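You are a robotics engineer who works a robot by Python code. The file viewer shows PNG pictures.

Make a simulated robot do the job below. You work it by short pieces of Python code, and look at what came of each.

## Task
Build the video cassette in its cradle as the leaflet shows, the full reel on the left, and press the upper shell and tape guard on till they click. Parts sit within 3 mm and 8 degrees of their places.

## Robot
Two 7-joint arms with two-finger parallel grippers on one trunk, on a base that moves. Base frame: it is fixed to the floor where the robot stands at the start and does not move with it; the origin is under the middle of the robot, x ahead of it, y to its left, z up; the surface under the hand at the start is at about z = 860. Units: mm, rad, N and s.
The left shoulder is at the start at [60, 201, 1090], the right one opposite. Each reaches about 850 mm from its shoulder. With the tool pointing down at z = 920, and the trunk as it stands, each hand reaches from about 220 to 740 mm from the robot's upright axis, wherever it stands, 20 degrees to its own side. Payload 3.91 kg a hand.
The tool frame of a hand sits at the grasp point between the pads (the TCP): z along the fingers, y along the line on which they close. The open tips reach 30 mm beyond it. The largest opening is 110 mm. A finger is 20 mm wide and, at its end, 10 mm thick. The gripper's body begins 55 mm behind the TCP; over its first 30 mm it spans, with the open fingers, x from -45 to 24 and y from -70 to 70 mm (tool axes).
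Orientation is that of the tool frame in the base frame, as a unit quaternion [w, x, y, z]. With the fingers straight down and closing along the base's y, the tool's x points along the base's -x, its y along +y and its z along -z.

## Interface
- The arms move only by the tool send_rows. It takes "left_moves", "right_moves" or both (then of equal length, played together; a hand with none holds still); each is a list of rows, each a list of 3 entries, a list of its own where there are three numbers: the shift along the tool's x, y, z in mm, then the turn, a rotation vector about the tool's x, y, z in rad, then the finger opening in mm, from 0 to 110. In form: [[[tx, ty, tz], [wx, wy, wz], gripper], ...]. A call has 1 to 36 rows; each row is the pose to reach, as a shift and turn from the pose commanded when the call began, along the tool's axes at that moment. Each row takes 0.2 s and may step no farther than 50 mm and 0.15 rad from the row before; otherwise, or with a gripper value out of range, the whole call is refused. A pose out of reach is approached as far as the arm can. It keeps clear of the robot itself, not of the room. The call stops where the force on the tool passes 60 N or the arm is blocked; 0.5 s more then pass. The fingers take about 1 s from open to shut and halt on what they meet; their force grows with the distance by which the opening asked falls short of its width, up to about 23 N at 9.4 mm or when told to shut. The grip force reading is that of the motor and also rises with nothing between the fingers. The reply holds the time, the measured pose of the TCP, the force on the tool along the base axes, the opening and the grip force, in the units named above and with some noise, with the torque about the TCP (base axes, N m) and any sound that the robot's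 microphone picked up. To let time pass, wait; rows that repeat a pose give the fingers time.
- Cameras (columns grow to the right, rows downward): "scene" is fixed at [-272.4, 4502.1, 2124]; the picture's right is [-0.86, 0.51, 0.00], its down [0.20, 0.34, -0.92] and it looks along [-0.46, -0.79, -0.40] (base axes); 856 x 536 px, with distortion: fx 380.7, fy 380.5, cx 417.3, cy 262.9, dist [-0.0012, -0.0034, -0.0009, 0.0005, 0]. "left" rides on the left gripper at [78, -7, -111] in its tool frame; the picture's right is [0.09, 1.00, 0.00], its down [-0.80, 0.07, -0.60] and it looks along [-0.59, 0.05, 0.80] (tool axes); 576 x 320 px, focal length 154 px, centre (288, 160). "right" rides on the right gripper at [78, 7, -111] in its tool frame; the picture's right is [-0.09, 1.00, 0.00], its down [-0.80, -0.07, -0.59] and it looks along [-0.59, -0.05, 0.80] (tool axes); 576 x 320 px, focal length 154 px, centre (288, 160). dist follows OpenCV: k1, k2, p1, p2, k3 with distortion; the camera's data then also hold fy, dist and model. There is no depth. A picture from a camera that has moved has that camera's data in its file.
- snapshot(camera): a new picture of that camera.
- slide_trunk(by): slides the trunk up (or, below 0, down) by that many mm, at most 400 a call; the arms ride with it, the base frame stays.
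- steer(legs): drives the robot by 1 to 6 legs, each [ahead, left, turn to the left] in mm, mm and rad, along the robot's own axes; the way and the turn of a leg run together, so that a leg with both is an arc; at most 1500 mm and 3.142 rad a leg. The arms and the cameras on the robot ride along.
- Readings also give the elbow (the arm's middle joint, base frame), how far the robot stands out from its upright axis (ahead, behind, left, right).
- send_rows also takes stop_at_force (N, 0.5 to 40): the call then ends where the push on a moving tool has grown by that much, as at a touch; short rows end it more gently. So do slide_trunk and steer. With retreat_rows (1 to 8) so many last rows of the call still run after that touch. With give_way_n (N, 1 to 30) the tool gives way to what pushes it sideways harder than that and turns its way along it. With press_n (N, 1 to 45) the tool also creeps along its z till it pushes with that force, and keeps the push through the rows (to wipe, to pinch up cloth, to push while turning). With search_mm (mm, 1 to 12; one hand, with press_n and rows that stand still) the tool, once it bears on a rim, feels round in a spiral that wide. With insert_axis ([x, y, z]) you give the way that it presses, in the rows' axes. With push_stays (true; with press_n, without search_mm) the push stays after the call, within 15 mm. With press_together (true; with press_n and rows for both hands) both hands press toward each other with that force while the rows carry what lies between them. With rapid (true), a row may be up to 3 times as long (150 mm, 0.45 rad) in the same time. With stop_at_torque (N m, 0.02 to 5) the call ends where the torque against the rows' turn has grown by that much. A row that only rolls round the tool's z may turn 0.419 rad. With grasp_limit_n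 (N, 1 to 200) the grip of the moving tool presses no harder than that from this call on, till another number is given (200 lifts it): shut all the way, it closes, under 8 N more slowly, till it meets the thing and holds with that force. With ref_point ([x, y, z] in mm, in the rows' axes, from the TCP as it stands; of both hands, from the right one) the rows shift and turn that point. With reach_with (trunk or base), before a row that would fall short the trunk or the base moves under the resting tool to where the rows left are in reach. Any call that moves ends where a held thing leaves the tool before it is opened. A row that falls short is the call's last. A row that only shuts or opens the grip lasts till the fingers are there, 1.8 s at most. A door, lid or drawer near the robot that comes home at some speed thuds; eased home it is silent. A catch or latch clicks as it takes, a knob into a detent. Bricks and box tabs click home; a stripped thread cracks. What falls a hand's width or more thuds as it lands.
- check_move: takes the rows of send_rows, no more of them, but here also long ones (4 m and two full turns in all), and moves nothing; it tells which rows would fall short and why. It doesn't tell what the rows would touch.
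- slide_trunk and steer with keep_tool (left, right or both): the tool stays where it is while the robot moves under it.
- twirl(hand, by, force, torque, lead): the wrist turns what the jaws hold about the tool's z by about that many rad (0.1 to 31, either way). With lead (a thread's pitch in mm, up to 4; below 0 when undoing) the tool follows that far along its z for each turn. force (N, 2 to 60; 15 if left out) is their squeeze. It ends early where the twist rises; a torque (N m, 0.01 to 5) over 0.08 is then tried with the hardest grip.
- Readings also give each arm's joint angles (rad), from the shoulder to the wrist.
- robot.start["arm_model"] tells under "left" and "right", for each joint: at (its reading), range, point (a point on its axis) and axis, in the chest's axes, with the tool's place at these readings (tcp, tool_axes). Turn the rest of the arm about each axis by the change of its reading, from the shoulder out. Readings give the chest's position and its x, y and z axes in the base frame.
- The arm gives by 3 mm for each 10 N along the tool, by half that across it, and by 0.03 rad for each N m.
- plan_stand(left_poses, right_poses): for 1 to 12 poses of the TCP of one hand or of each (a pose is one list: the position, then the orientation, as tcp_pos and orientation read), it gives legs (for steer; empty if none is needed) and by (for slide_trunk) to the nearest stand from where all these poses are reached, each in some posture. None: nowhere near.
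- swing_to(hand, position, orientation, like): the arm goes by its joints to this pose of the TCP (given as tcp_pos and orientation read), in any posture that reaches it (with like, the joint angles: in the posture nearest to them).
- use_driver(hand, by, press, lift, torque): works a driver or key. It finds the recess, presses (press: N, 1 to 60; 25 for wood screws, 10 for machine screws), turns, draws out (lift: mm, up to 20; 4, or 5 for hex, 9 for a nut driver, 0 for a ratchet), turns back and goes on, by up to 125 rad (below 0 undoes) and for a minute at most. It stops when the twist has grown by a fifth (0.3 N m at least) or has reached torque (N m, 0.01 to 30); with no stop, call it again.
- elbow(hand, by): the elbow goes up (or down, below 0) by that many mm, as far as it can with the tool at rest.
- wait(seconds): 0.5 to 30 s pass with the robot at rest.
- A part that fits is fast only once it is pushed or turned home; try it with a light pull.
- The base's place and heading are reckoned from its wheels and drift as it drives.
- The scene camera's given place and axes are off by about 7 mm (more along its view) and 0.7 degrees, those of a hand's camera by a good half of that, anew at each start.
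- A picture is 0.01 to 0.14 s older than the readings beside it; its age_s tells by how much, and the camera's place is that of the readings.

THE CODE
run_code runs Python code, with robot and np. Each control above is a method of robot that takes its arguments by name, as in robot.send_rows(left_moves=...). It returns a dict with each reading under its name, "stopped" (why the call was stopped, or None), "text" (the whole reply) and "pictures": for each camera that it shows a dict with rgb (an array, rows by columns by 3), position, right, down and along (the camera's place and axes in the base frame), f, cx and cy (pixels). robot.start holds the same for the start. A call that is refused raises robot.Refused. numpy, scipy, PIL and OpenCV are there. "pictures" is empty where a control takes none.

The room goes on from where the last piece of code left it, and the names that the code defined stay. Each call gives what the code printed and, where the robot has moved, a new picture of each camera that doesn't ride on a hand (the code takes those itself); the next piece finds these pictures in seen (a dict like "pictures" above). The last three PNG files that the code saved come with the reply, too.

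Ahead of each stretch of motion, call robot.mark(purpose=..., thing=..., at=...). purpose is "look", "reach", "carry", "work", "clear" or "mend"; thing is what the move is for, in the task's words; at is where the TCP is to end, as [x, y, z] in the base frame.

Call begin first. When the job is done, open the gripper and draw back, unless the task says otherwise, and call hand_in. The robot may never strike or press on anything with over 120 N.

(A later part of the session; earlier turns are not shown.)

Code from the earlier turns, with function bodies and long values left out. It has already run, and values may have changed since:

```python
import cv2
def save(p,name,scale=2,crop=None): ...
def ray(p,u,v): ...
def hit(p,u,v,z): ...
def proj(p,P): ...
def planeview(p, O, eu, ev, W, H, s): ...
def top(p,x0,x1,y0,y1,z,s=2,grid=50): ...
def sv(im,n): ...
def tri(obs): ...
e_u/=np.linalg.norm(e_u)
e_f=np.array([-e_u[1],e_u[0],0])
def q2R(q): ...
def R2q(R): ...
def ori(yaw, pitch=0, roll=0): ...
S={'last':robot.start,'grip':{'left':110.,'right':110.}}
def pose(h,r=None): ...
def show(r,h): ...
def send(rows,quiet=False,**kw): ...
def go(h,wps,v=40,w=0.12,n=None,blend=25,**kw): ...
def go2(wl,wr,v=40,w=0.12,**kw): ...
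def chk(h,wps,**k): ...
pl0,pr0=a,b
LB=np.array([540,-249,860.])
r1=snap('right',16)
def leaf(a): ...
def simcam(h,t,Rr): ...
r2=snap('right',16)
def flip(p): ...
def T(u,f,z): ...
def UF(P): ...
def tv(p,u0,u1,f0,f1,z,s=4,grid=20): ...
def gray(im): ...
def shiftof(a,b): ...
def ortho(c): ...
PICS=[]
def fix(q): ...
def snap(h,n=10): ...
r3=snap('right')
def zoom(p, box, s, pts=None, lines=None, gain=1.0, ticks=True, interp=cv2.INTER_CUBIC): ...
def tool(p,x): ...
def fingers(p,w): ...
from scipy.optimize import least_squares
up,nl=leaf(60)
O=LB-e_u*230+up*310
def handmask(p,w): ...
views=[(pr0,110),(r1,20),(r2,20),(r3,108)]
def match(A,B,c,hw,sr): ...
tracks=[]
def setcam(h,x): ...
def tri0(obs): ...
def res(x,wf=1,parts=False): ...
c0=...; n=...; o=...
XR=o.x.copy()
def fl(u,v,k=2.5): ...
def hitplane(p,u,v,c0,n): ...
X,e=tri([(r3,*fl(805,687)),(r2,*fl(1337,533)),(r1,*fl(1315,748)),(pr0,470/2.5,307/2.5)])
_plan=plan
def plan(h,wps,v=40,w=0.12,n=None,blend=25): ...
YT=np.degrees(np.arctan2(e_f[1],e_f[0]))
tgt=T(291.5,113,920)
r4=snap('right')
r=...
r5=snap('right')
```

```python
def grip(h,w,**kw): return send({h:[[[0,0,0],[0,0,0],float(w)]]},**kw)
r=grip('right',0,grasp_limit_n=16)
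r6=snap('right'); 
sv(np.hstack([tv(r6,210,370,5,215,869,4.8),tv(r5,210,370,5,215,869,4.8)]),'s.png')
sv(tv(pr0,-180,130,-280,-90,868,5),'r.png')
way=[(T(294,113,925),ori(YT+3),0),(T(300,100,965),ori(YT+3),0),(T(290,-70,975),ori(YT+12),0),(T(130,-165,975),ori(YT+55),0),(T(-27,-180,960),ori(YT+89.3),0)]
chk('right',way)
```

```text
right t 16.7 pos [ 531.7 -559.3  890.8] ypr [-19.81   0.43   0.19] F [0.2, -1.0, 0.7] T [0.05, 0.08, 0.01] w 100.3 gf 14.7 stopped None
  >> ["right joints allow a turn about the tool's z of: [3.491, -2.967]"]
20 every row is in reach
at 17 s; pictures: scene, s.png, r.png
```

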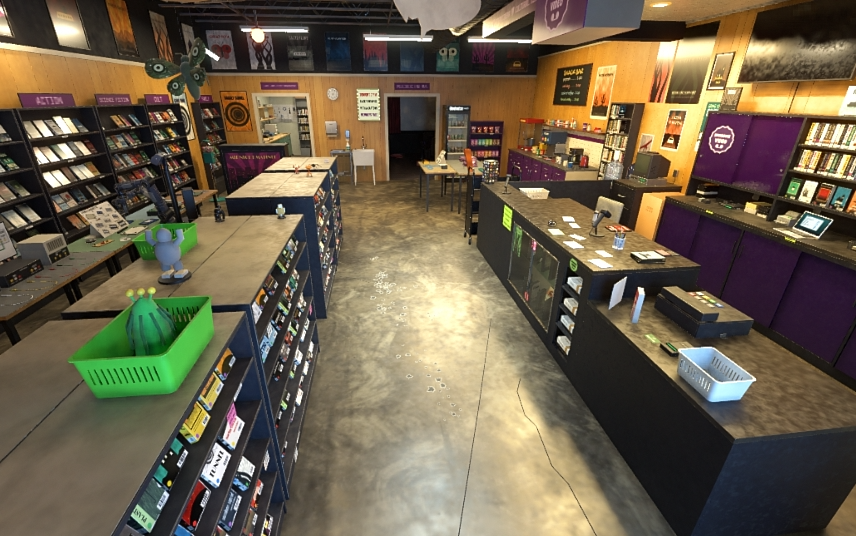

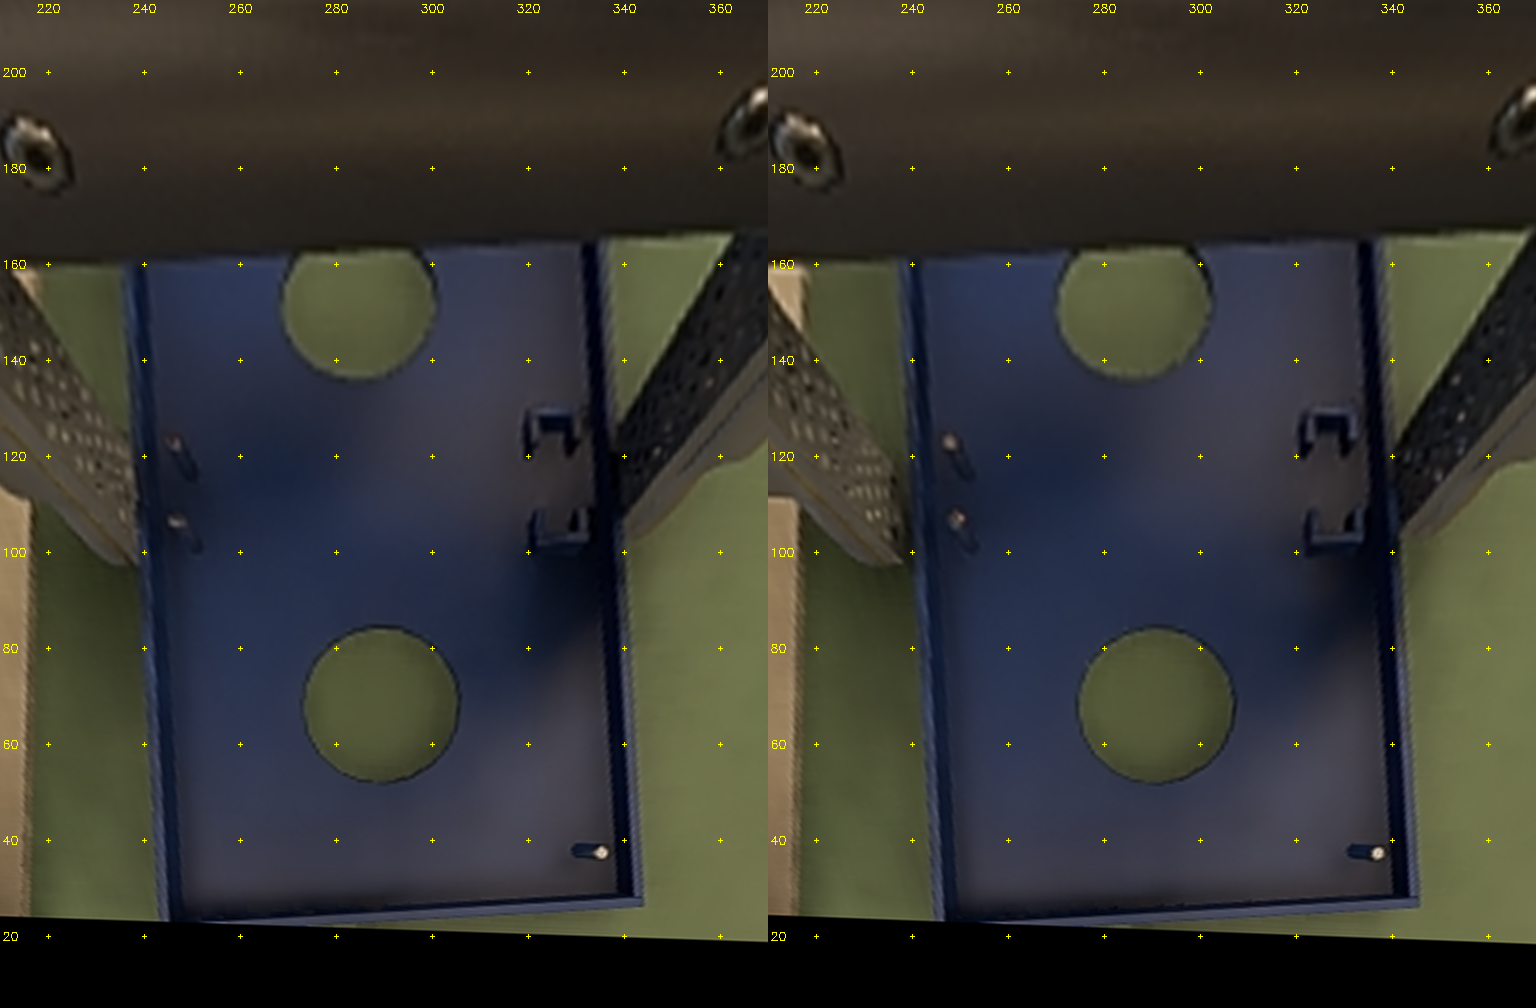

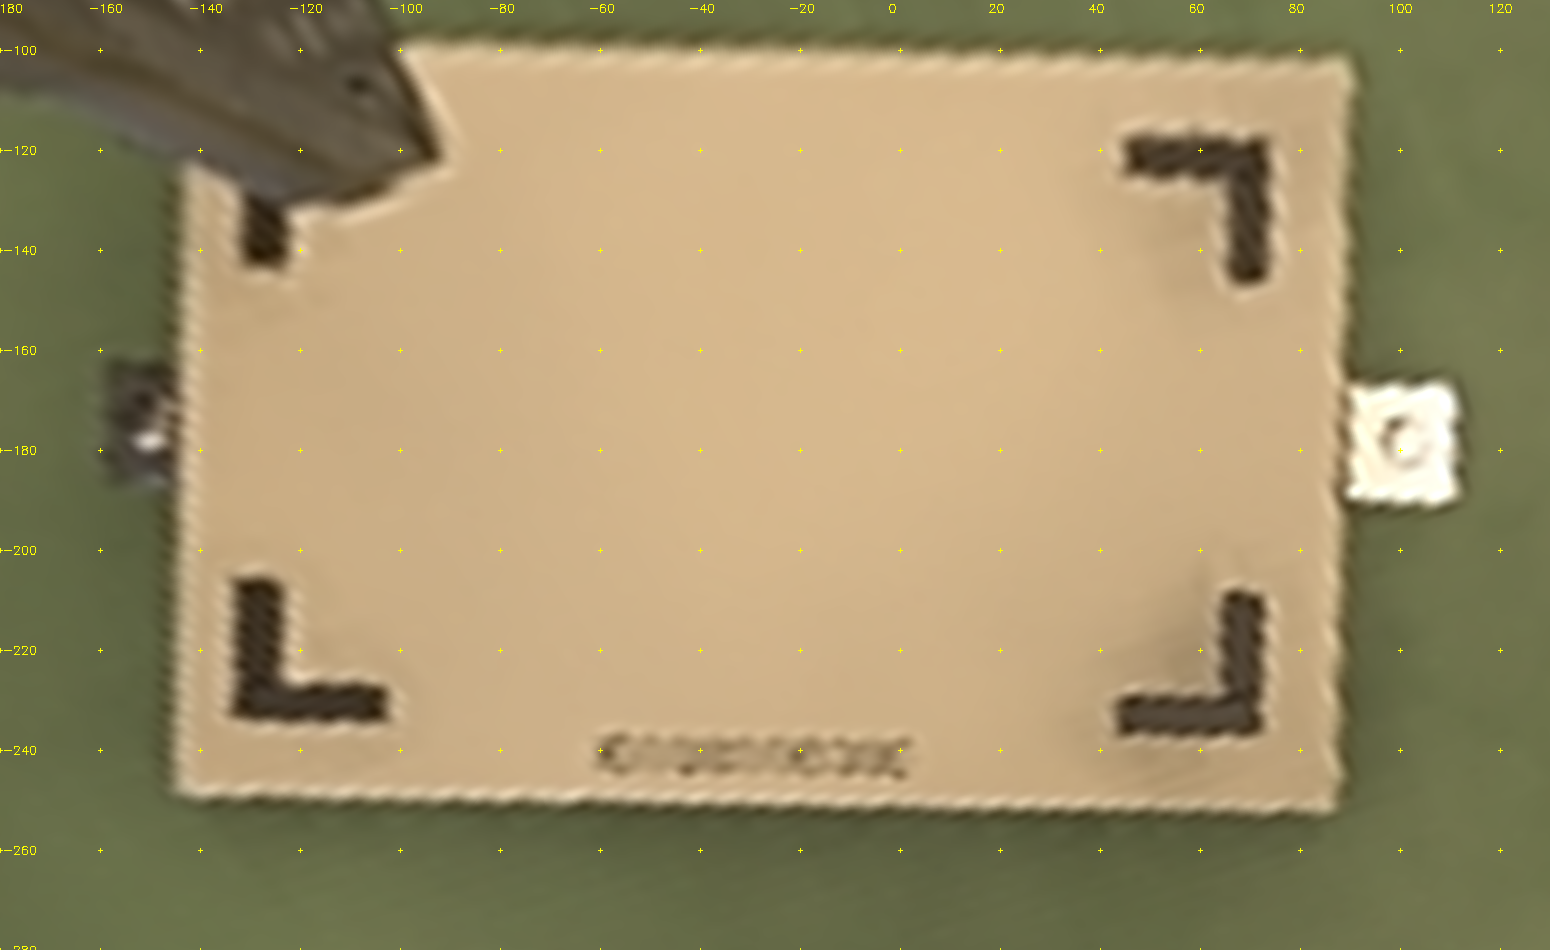

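```python
robot.mark(purpose='carry',thing='lower shell',at=T(-28,-175.5,902).tolist())
way=[(T(295,113,920),ori(YT+3),0),(T(305,90,960),ori(YT+3),0),(T(290,-80,985),ori(YT+10),0),(T(130,-100,985),ori(YT+55),0),(T(-15,-85,985),ori(YT+89.1),0)]
r=go('right',way,v=35); print(UF(pose('right')[0]))
r7=snap('right'); l2=snap('left'); save(flip(r7),'r.png',2.5); sv(tv(r7,-180,130,-280,-90,868,5),'s.png'); save(flip(l2),'l.png',2.5)
```

```text
right t 22.1 pos [ 465.2 -202.   985. ] ypr [66.01  0.03  0.25] F [-0.1, -0.5, -0.5] T [0.02, 0.01, -0.03] w 100.3 gf 14.4 stopped None
  >> ["right joints allow a turn about the tool's z of: [5.061, -2.618]"]
[-13.979 -87.227 985.   ]
at 22 s; pictures: scene, r.png, s.png, l.png
```

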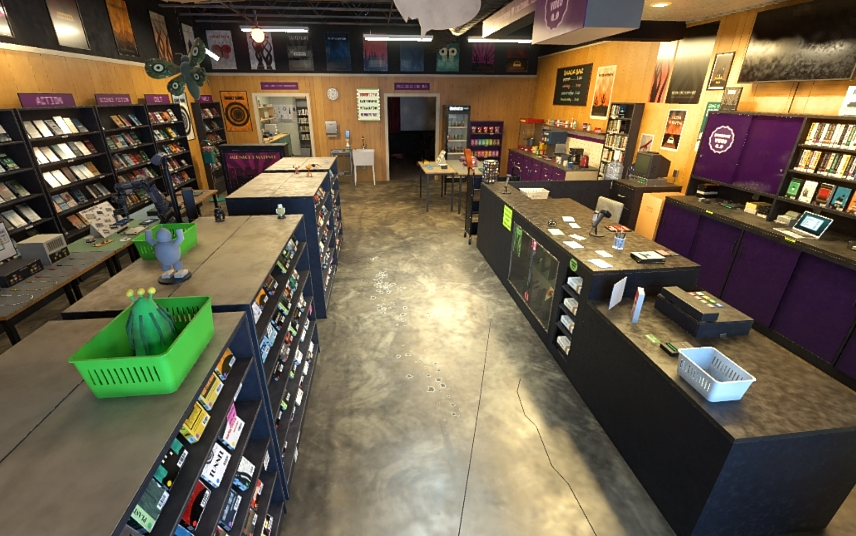

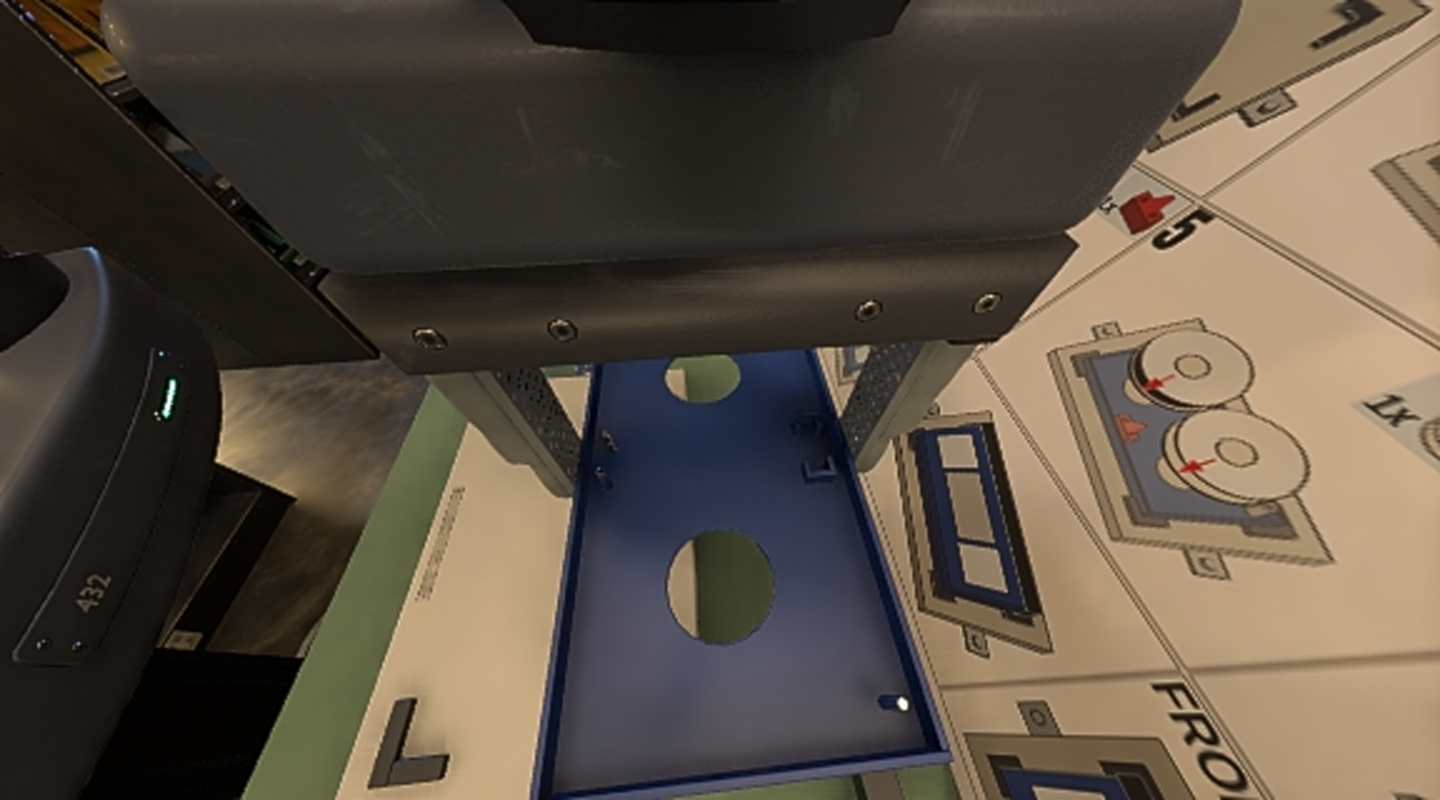

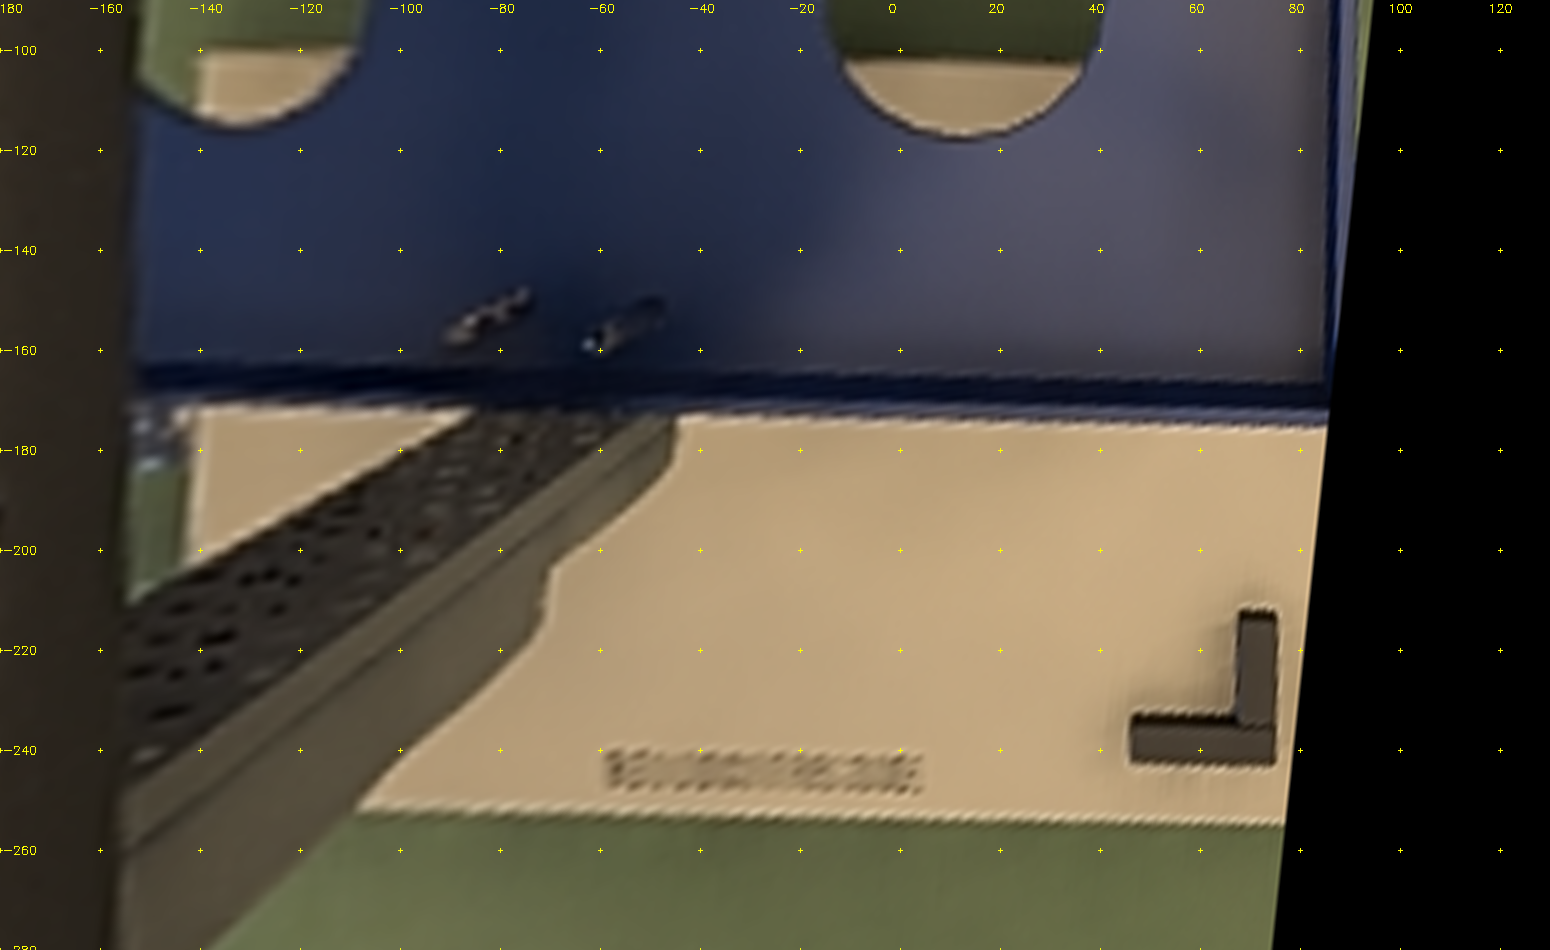

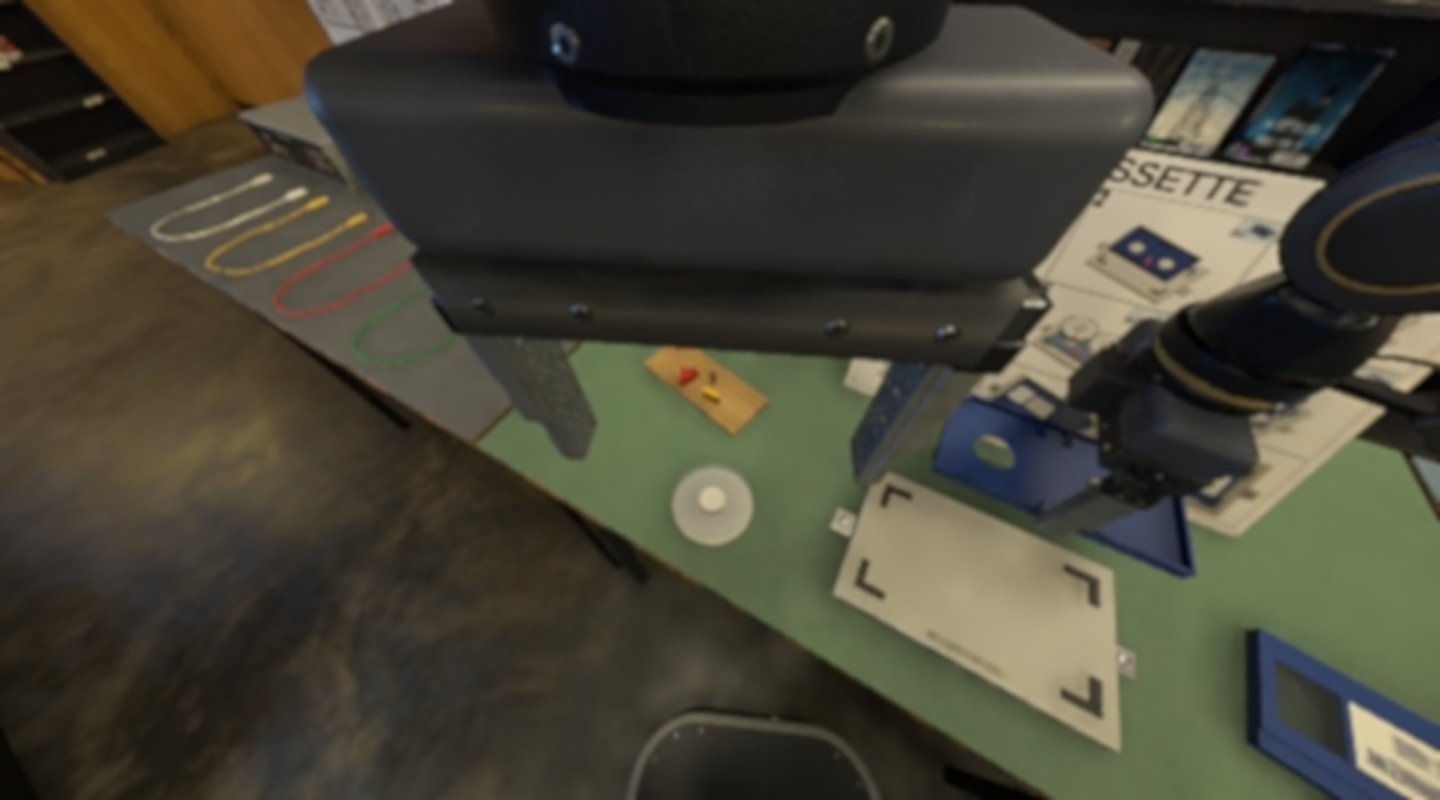

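```python
from scipy.ndimage import map_coordinates, gaussian_filter
def chan(p,wt=(0.299,0.587,0.114)): return p['f32']@np.array(wt,np.float32)
def edgepts(p,P,sr=2.5,pol=0,wt=(0.299,0.587,0.114),ming=3,sig=0.5):
    # P: 3D polyline points; returns subpixel edge points found along the normals (pol: sign of gradient along left normal)
    im=gaussian_filter(chan(p,wt),sig); uv=proj(p,np.array(P)); tg=np.gradient(uv,axis=0); tg/=np.linalg.norm(tg,axis=1)[:,None]; nr=np.c_[-tg[:,1],tg[:,0]]
    ss=np.arange(-sr-0.5,sr+0.51,0.05); out=[]
    for c,n_,t_ in zip(uv,nr,tg):
        if not(3<c[0]<573 and 3<c[1]<317): continue
        pr_=np.mean([map_coordinates(im,[(c[1]+t_[1]*k+ss*n_[1])-0.5,(c[0]+t_[0]*k+ss*n_[0])-0.5],order=1) for k in (-1,-.5,0,.5,1)],0)
        g=pr_[20:]-pr_[:-20]; g=np.abs(g) if pol==0 else g*pol; i=g.argmax()
        if g[i]<ming or i in (0,len(g)-1): continue
        lo=i;hi=i
        while lo>0 and g[lo-1]>0.5*g[i]: lo-=1
        while hi<len(g)-1 and g[hi+1]>0.5*g[i]: hi+=1
        w_=g[lo:hi+1]-0.5*g[i]; out.append(c+n_*(ss[10:-10][lo:hi+1]@w_/w_.sum()))
    return np.array(out).reshape(-1,2)
def hits(p,uv,z):
    d=p['along']+np.outer((uv[:,0]-p['cx'])/p['f'],p['right'])+np.outer((uv[:,1]-p['cy'])/p['f'],p['down'])
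    return p['position']+d*((z-p['position'][2])/d[:,2])[:,None]
class Fr:
    def __init__(s,u,f,z,a):
        s.o=T(u,f,z); s.a=a; c,sn=np.cos(np.radians(a)),np.sin(np.radians(a)); s.M=np.array([e_u*c+e_f*sn,-e_u*sn+e_f*c,[0,0,1]]); s.par=(u,f,z,a)
    def __call__(s,*x): return s.o+np.array(x[0] if len(x)==1 else x,float)@s.M
    def inv(s,P): return (np.asarray(P)-s.o)@s.M.T
def seg(F,a,b,n=14): return F(np.linspace(a,b,n))
def lineres(p,A,B,uv):
    a,b=proj(p,np.array([A,B])); t_=(b-a)/np.linalg.norm(b-a); return (uv-a)@np.array([-t_[1],t_[0]])
def side(k,L,W,lo,hi,z=0):
    return {'n':([lo,-W/2,z],[hi,-W/2,z]),'f':([lo,W/2,z],[hi,W/2,z]),'l':([-L/2,lo,z],[-L/2,hi,z]),'r':([L/2,lo,z],[L/2,hi,z])}[k]
E=[]
Fc=Fr(-27.5,-176.3,868,-0.9)
for p,ss_ in [(pr0,[('n',-110,110),('f',-60,110),('l',-70,-20),('l',20,45),('r',-70,-20),('r',20,70)]),(r7,[('n',-72,98),('f',20,60),('f',-110,-88),('l',-24,-12),('l',69,73)])]:
    for k,lo,hi in ss_: E.append(('c',p,k,lo,hi,edgepts(p,seg(Fc,*side(k,233,151,lo,hi),max(3,int((hi-lo)/10))),wt=(1,0,0))))
Fs=Fr(290.3,114,869,-86.9)
for p,ss_ in [(r3,[('n',-85,85),('f',-85,85),('l',-45,45),('r',-45,45)]),(r4,[('n',-65,85),('f',-65,85),('r',-30,45)]),(r5,[('n',25,80),('f',25,85),('n',-42,-22),('f',-42,-22),('r',-10,45)]),(r1,[('f',-15,85)]),(r2,[('f',45,85)])]:
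    for k,lo,hi in ss_: E.append(('s',p,k,lo,hi,edgepts(p,seg(Fs,*side(k,184,101,lo,hi),max(3,int((hi-lo)/10))),wt=(0.5,0.5,-1))))
# leaflet patches seen in r7
r7r=cv2.GaussianBlur(np.log(gray(planeview(r7,O,e_u,-up,460,330,3))+20),(0,0),3.0); m7=handmask(r7,100); m7[:,188:]=0; q=dict(r7);q['rgb']=m7; m7=planeview(q,O,e_u,-up,460,330,3)>250
n7=0
for t in tracks:
    p,u,v=t[0]; i=[k for k in range(4) if views[k][0] is p][0]; X=hitplane(p,u,v,LB,nl)-O; x,y=int(round(X@e_u*3)),int(round(-X@up*3))
    if 'rn' not in p: p['rn']=cv2.GaussianBlur(np.log(gray(planeview(p,O,e_u,-up,460,330,3))+20),(0,0),3.0)
    if m7[y-45:y+45,x-45:x+45].all():
        m=match(p['rn'],r7r,(x,y),45,30)
        if m and m[1]>0.9:
            c=m[0]+[X@e_u*3-x,-X@up*3-y]; t.append((r7,*proj(r7,O+e_u*c[0]/3-up*c[1]/3))); n7+=1
print('r7 patches',n7)
def eres(y):
    Fm={'c':(Fr(*y[0:4]),y[4],y[5]),'s':(Fr(*y[6:10]),y[10],y[11])}; out=[]
    for ob,p,k,lo,hi,uv in E:
        F,L_,W_=Fm[ob]; a,b=side(k,L_,W_,lo,hi); out.append(lineres(p,F(a),F(b),uv))
    return out
def res2(x): return np.r_[res(x[:8]),np.concatenate(eres(x[8:]))/0.3]
o2=least_squares(res2,np.r_[XR,Fc.par,233,151,Fs.par,184,101],loss='soft_l1')
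print(o2.x); res2(o2.x)
for e,rr in zip(E,eres(o2.x[8:])): print(e[0],[i for i,q in enumerate(PICS) if q is e[1]],e[2],len(rr),rr.mean().round(2),rr.std().round(2),end=' | ')
a,b,pl_,n,c0=res(o2.x[:8],parts=True); print(a.std(),b.T)
sv(planeview(r7,LB-e_u*110+up*190,e_u,-up,190,105,8),'s.png')
```

```text
r7 patches 9
[  -6.661   -2.817    5.865   -0.012   -0.069    0.2      0.938    1.995
  -24.696 -176.145  868.029   -0.925  230.523  150.122  290.513  112.685
  870.093  -86.73   182.524   99.969]
c [0] n 22 0.0 0.09 | c [0] f 17 -0.04 0.04 | c [0] l 5 -0.16 0.05 | c [0] l 3 -0.18 0.03 | c [0] r 5 0.0 0.04 | c [0] r 5 0.01 0.15 | c [9] n 17 -0.01 0.05 | c [9] f 4 0.1 0.15 | c [9] f 3 0.0 0.25 | c [9] l 3 0.14 0.13 | c [9] l 3 0.3 0.01 | s [5] n 17 0.49 0.26 | s [5] f 17 0.27 0.16 | s [5] l 9 0.0 0.1 | s [5] r 9 0.55 0.16 | s [6] n 15 -0.27 0.14 | s [6] f 15 -0.48 0.14 | s [6] r 7 -0.03 0.11 | s [7] n 5 0.04 0.12 | s [7] f 6 0.2 0.1 | s [7] n 3 -0.13 0.13 | s [7] f 3 0.39 0.19 | s [7] r 3 -2.7 0.05 | s [1] f 10 -0.01 0.09 | s [2] f 4 -0.29 0.17 | 0.614606306248582 [[ 0.384  0.14   0.06   0.488  0.315  0.887  0.303  0.263  0.54   0.472]
 [-0.109 -0.073 -0.524 -0.496  0.552  0.591 -0.088 -0.258  0.64   0.732]]
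at 22 s; pictures: s.png
```

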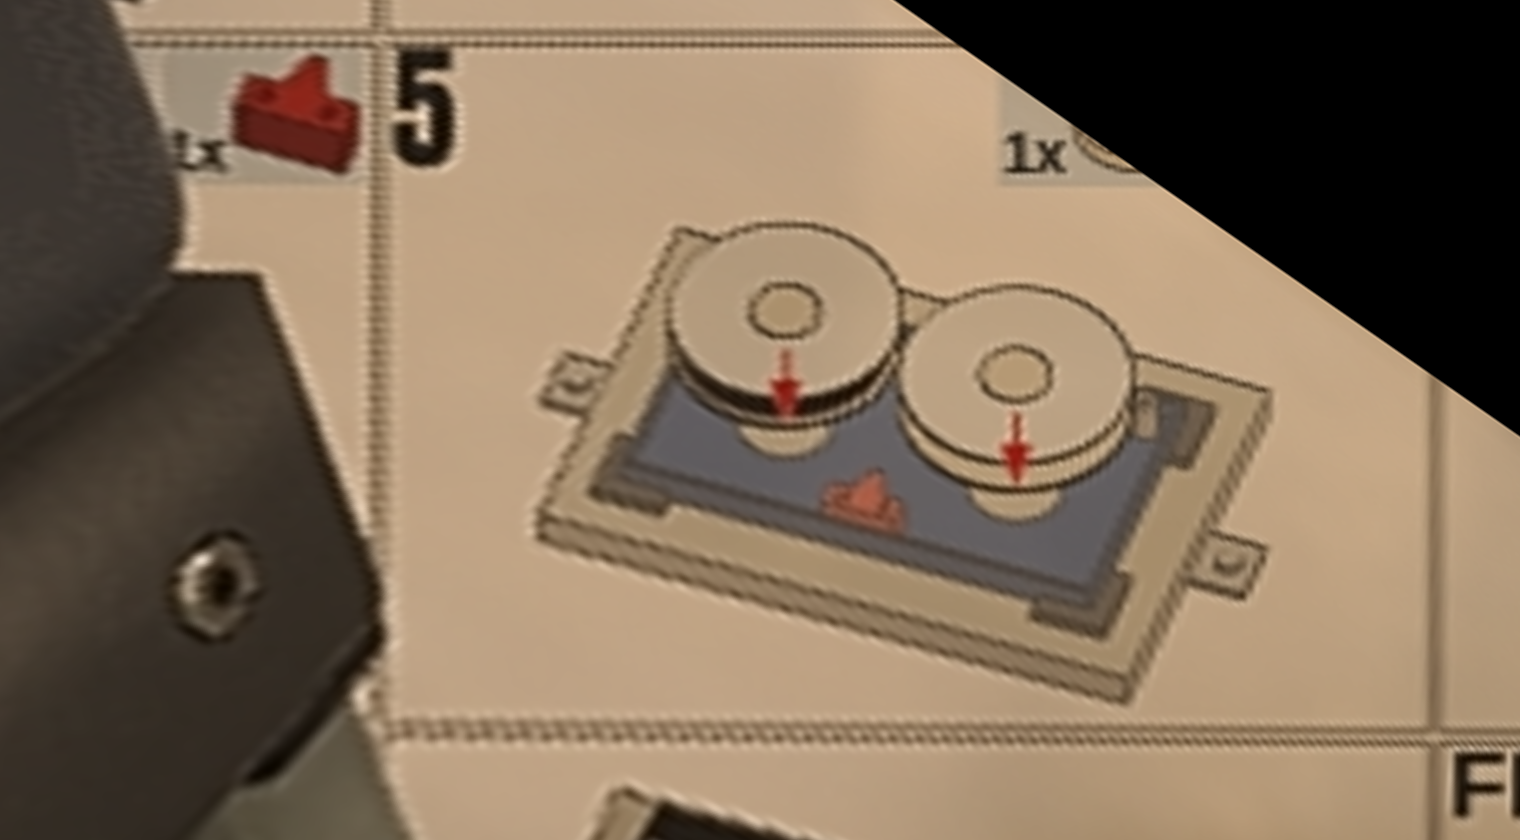

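```python
XR=o2.x[:8].copy(); setcam('right',XR); Fc=Fr(*o2.x[8:12])
def fv(p,F,x0,x1,y0,y1,z,s=6,grid=10,gain=1.0,key='rgb'):
    q=dict(p); q['rgb']=np.clip(p['f32' if key=='rgb' else key]*gain,0,255).astype(np.uint8)
    im=planeview(q,F(x0,y1,z),F.M[0],-F.M[1],x1-x0,y1-y0,s).copy()
    if grid:
        for y in np.arange(np.ceil(y0/grid)*grid,y1,grid):
            i=int(round((y1-y)*s)); cv2.putText(im,str(int(y)),(2,i+4),0,0.4,(255,255,0),1)
            for x in np.arange(np.ceil(x0/grid)*grid,x1,grid):
                cv2.drawMarker(im,(int(round((x-x0)*s)),i),(0,255,255),cv2.MARKER_CROSS,4,1)
        for x in np.arange(np.ceil(x0/grid)*grid,x1,grid):
            cv2.putText(im,str(int(x)),(int((x-x0)*s)-10,12),0,0.4,(255,255,0),1)
    return im
def toolframe(p,rot=0):
    # x to the right, y ahead, z up as seen behind the camera; origin at TCP
    F=Fr(0,0,0,0); F.o=p['tcp'][0]; M=p['tcp'][1].apply([[0,-1,0],[-1,0,0],[0,0,-1]]); c,sn=np.cos(np.radians(rot)),np.sin(np.radians(rot))
    F.M=np.array([M[0]*c+M[1]*sn,-M[0]*sn+M[1]*c,M[2]]); return F
Ft=toolframe(r7,-90)
sv(fv(r7,Ft,-60,105,-58,58,-21,9,gain=1.6),'r.png')
sv(fv(r7,Ft,-60,105,-58,58,-31.5,9,gain=1.6),'l.png')
sv(np.hstack([fv(r7,Fc,65,115,-80,-25,0,14),fv(r7,Fc,65,115,-80,-25,4,14)]),'s.png')
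```

```text
at 22 s; pictures: r.png, l.png, s.png
```

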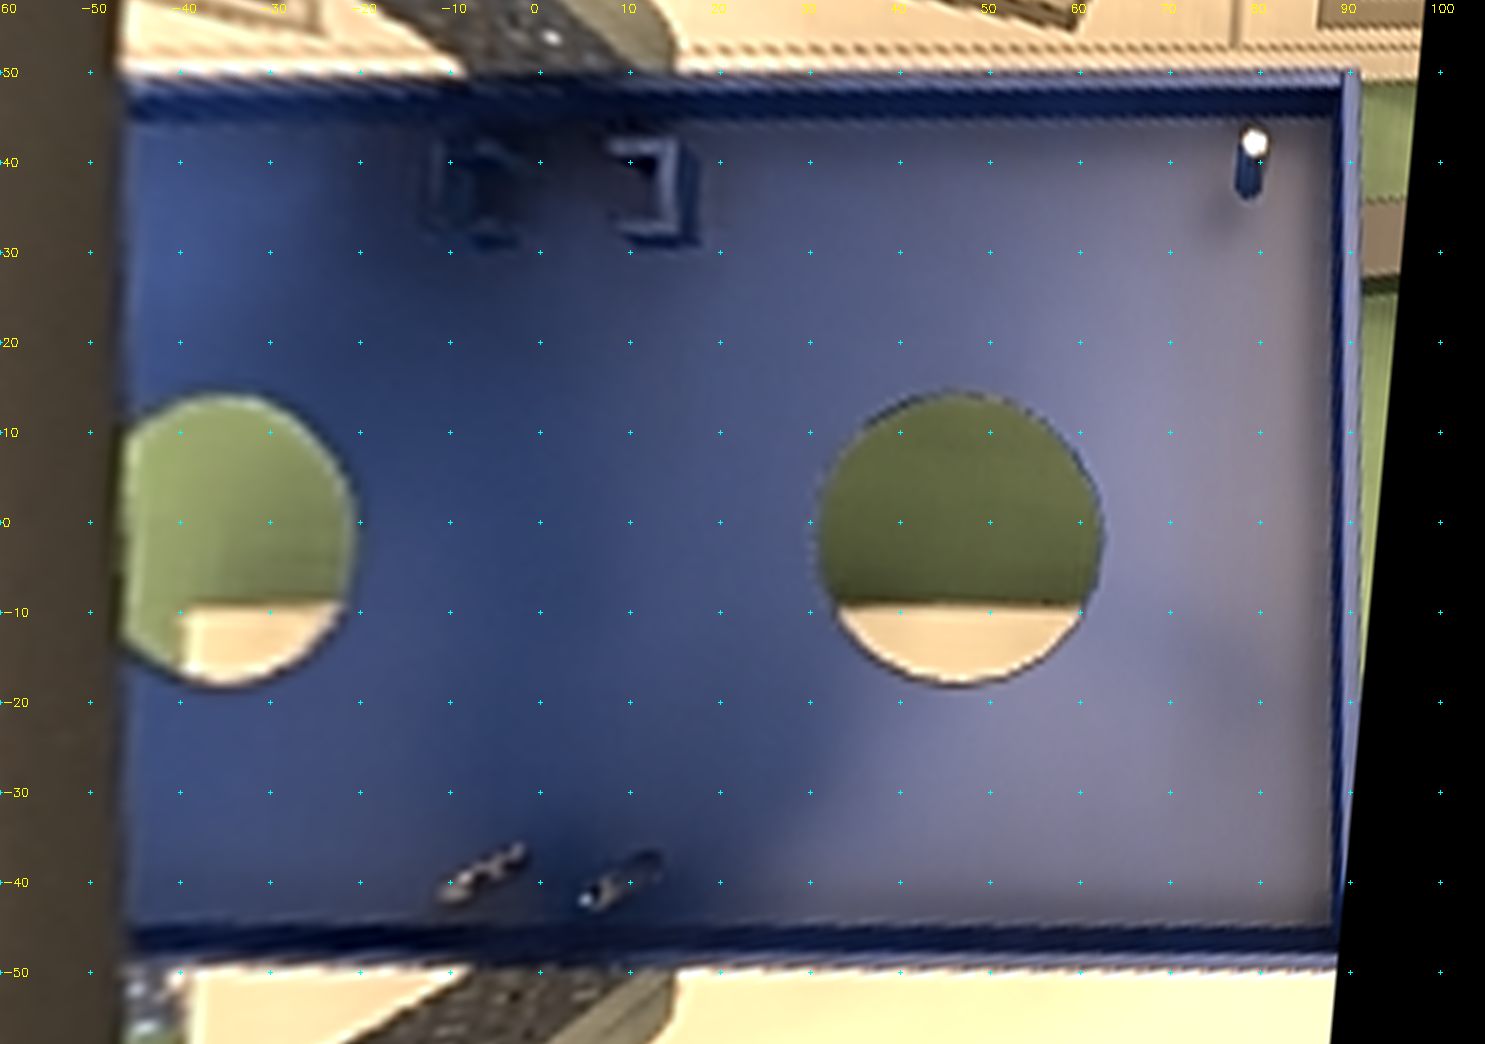

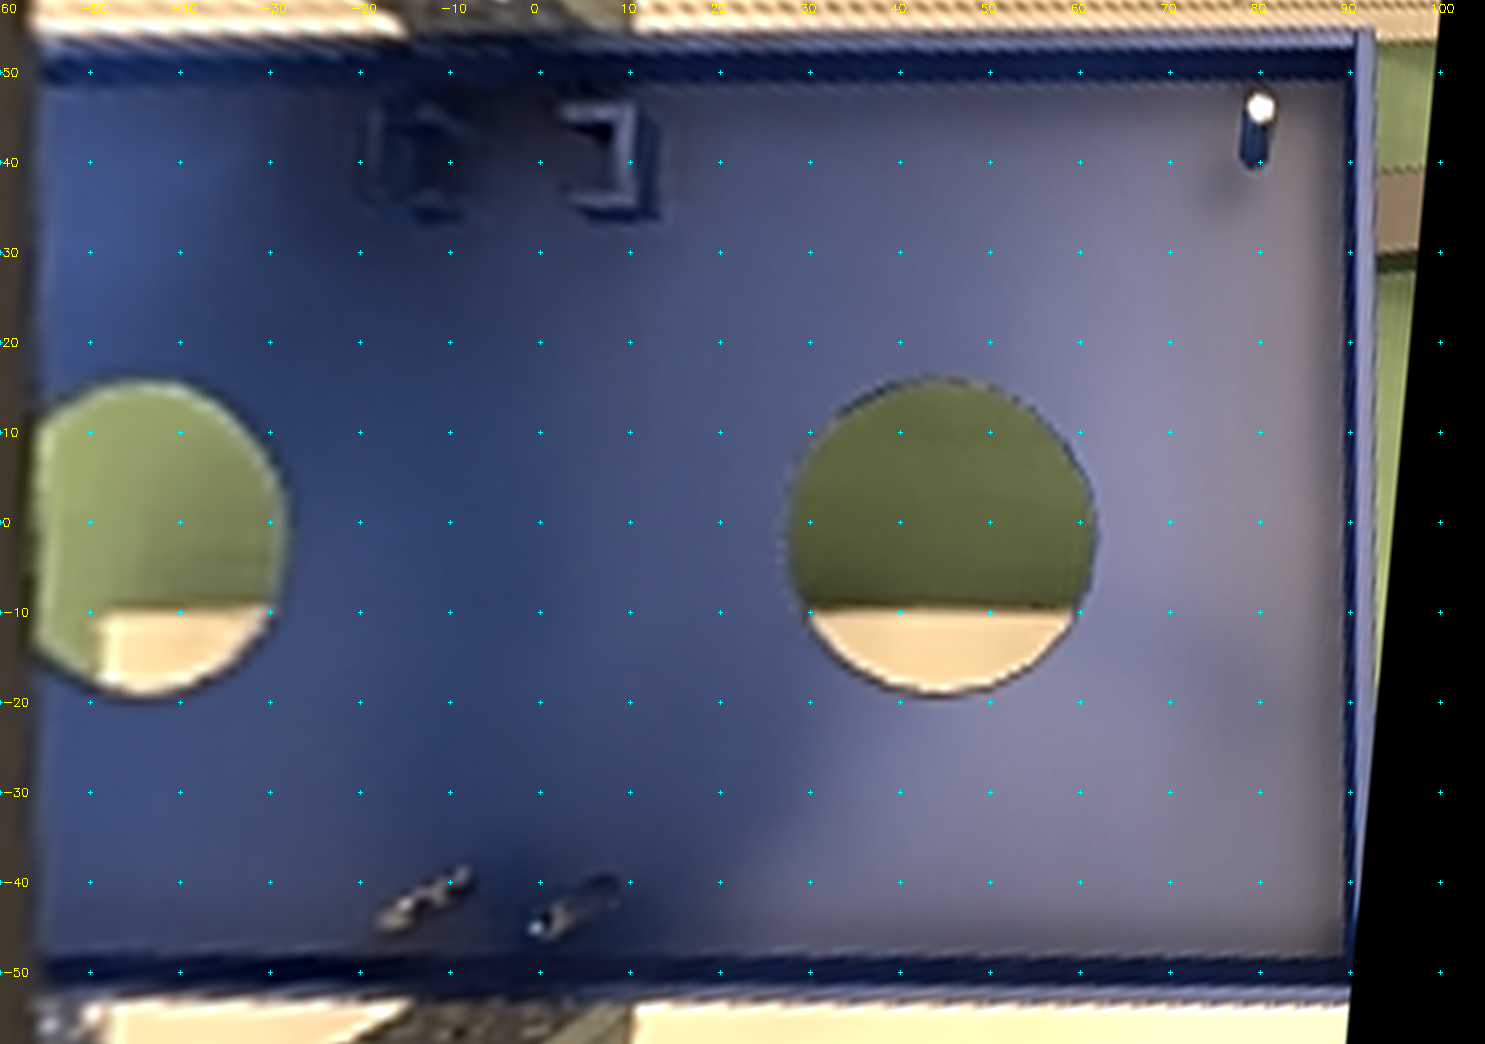

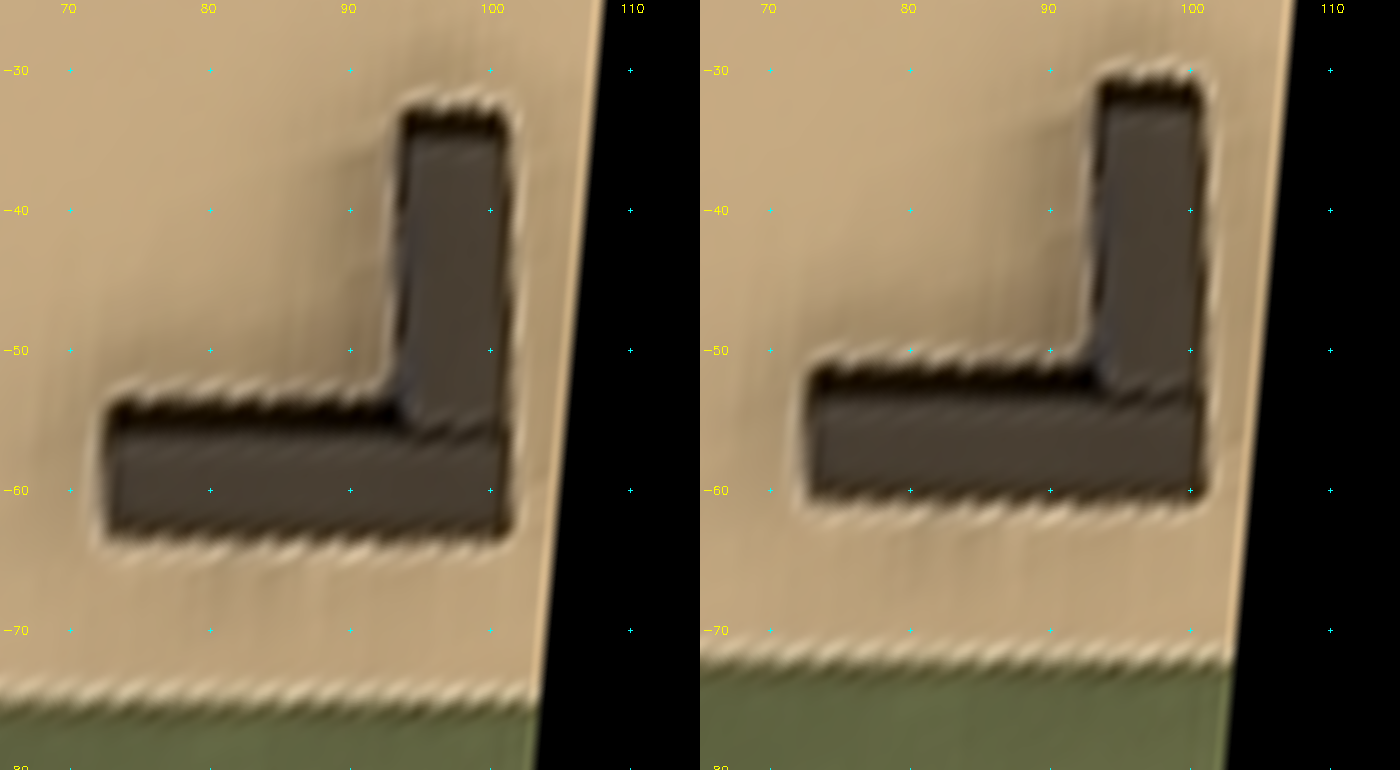

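```python
sv(fv(pr0,Fc,-125,125,-85,85,2,6),'s.png')
for nm,a,b in [('nr-x',(94,-50,0),(94,-37,0)),('fr-x',(94,36,0),(94,48,0)),('nl-x',(-94,-50,0),(-94,-37,0)),('fl-x',(-94,36,0),(-94,42,0)),('nr-xo',(101,-55,0),(101,-37,0)),('nl-xo',(-103,-55,0),(-103,-37,0)),('nr-y',(76,-53,0),(90,-53,0)),('nl-y',(-90,-53,0),(-76,-53,0)),('fr-y',(76,52,0),(90,52,0)),('nr-yo',(76,-60,0),(96,-60,0)),('fr-yo',(76,60,0),(96,60,0))]:
    for p in (pr0,r7):
        if p is r7 and not nm.startswith('nr'): continue
        uv=edgepts(p,seg(Fc,a,b,6),sr=1.5)
        if len(uv): print(nm,p is r7,Fc.inv(hits(p,uv,868)).mean(0),Fc.inv(hits(p,uv,872)).mean(0))
print(Fc.inv(pr0['position']),Fc.inv(r7['position']))
```

```text
nr-x False [ 91.841 -43.578  -0.029] [ 92.436 -43.681   3.971]
nr-x True [ 93.189 -43.923  -0.029] [ 92.963 -41.595   3.971]
fr-x False [91.841 42.017 -0.029] [92.436 41.09   3.971]
nl-x False [-94.867 -43.385  -0.029] [-92.474 -43.49    3.971]
fl-x False [-94.995  39.194  -0.029] [-92.602  38.294   3.971]
nr-xo False [100.112 -46.04   -0.029] [100.628 -46.12    3.971]
nr-xo True [101.529 -45.741  -0.029] [101.154 -43.381   3.971]
nl-xo False [-104.275  -45.824   -0.029] [-101.792  -45.906    3.971]
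nr-y False [ 83.039 -51.993  -0.029] [ 83.719 -52.015   3.971]
nr-y True [ 82.814 -53.64   -0.029] [ 82.775 -51.137   3.971]
nl-y False [-83.13  -52.484  -0.029] [-80.85  -52.501   3.971]
fr-y False [83.017 51.12  -0.029] [83.697 50.105  3.971]
nr-yo False [ 85.997 -59.969  -0.029] [ 86.649 -59.914   3.971]
fr-yo False [86.01  59.398 -0.029] [86.661 58.304  3.971]
[153.664 -54.275 415.507] [ 80.67   85.335 222.088]
at 22 s; pictures: s.png
```

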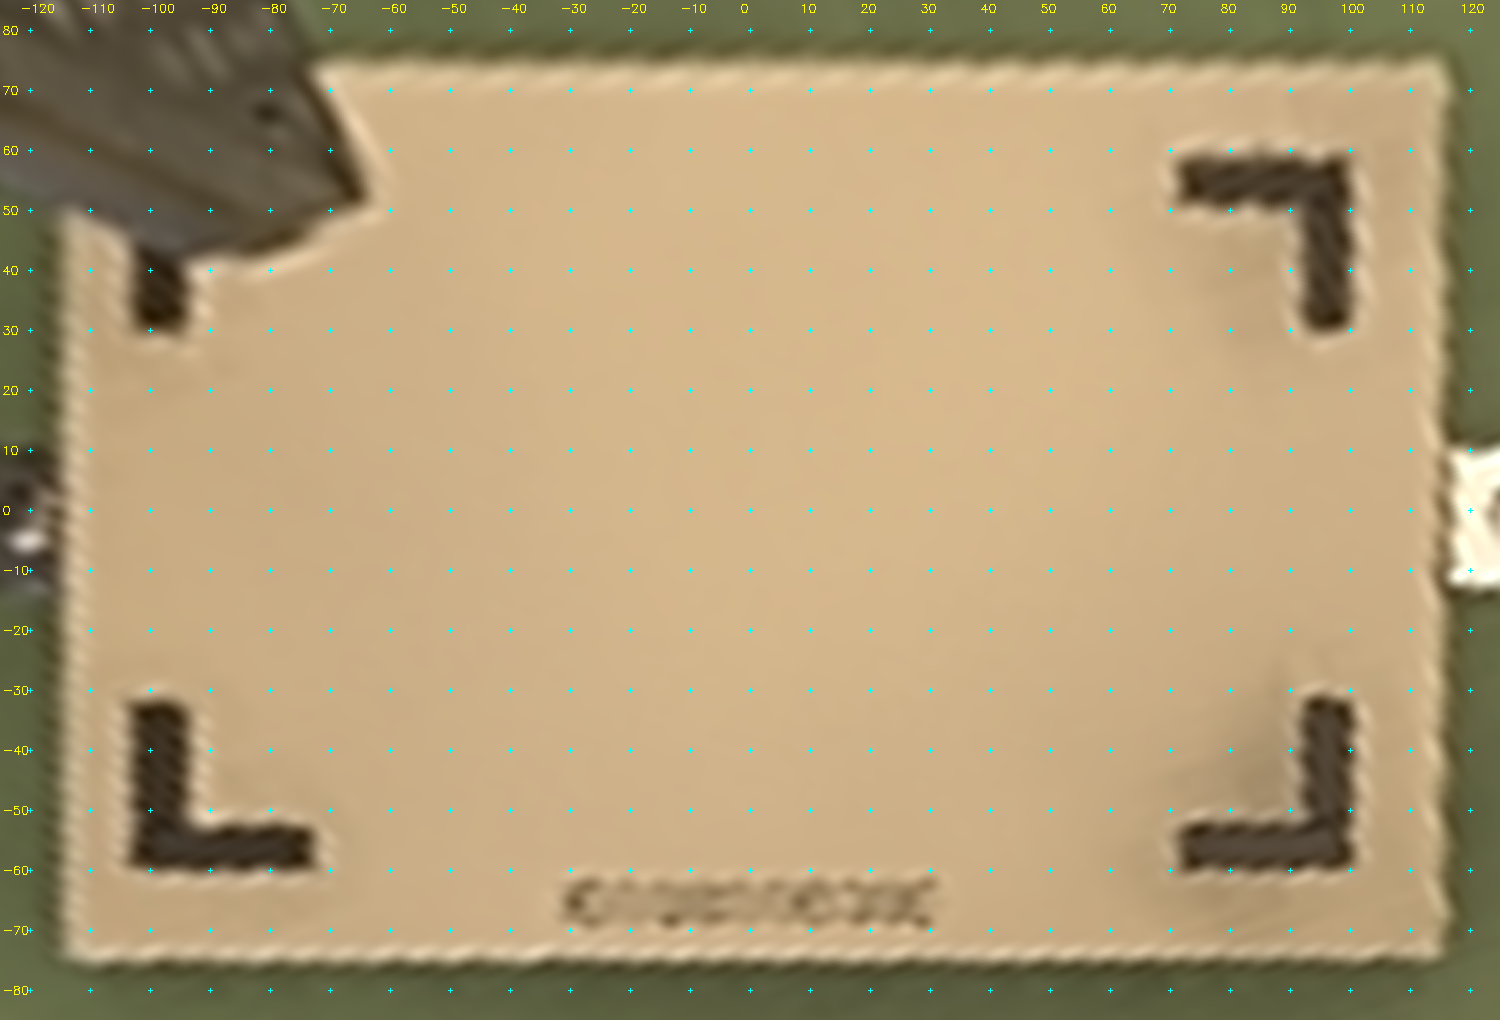

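```python
YC=YT+Fc.a
Rs_=ori(YC+90,0.4,0.2)
r=go('right',[(Fc(0.2,-0.5,85),Rs_,0),(Fc(0.2,-0.5,48),Rs_,0)],v=25,blend=30); print(Fc.inv(pose('right')[0]),YC+90)
r8=snap('right'); l3=snap('left')
save(flip(r8),'r.png',2.5); sv(fv(r8,Fc,-80,125,-85,85,0,6),'s.png')
```

```text
right t 24.0 pos [ 388.  -157.2  915.9] ypr [65.92  0.54  0.2 ] F [-0.5, -0.4, -0.3] T [-0.01, 0.02, 0.02] w 100.3 gf 15.0 stopped None
  >> ["right joints allow a turn about the tool's z of: [5.061, -2.967]"]
[-0.304  0.338 47.871] 66.03724220383747
at 24 s; pictures: scene, r.png, s.png
```

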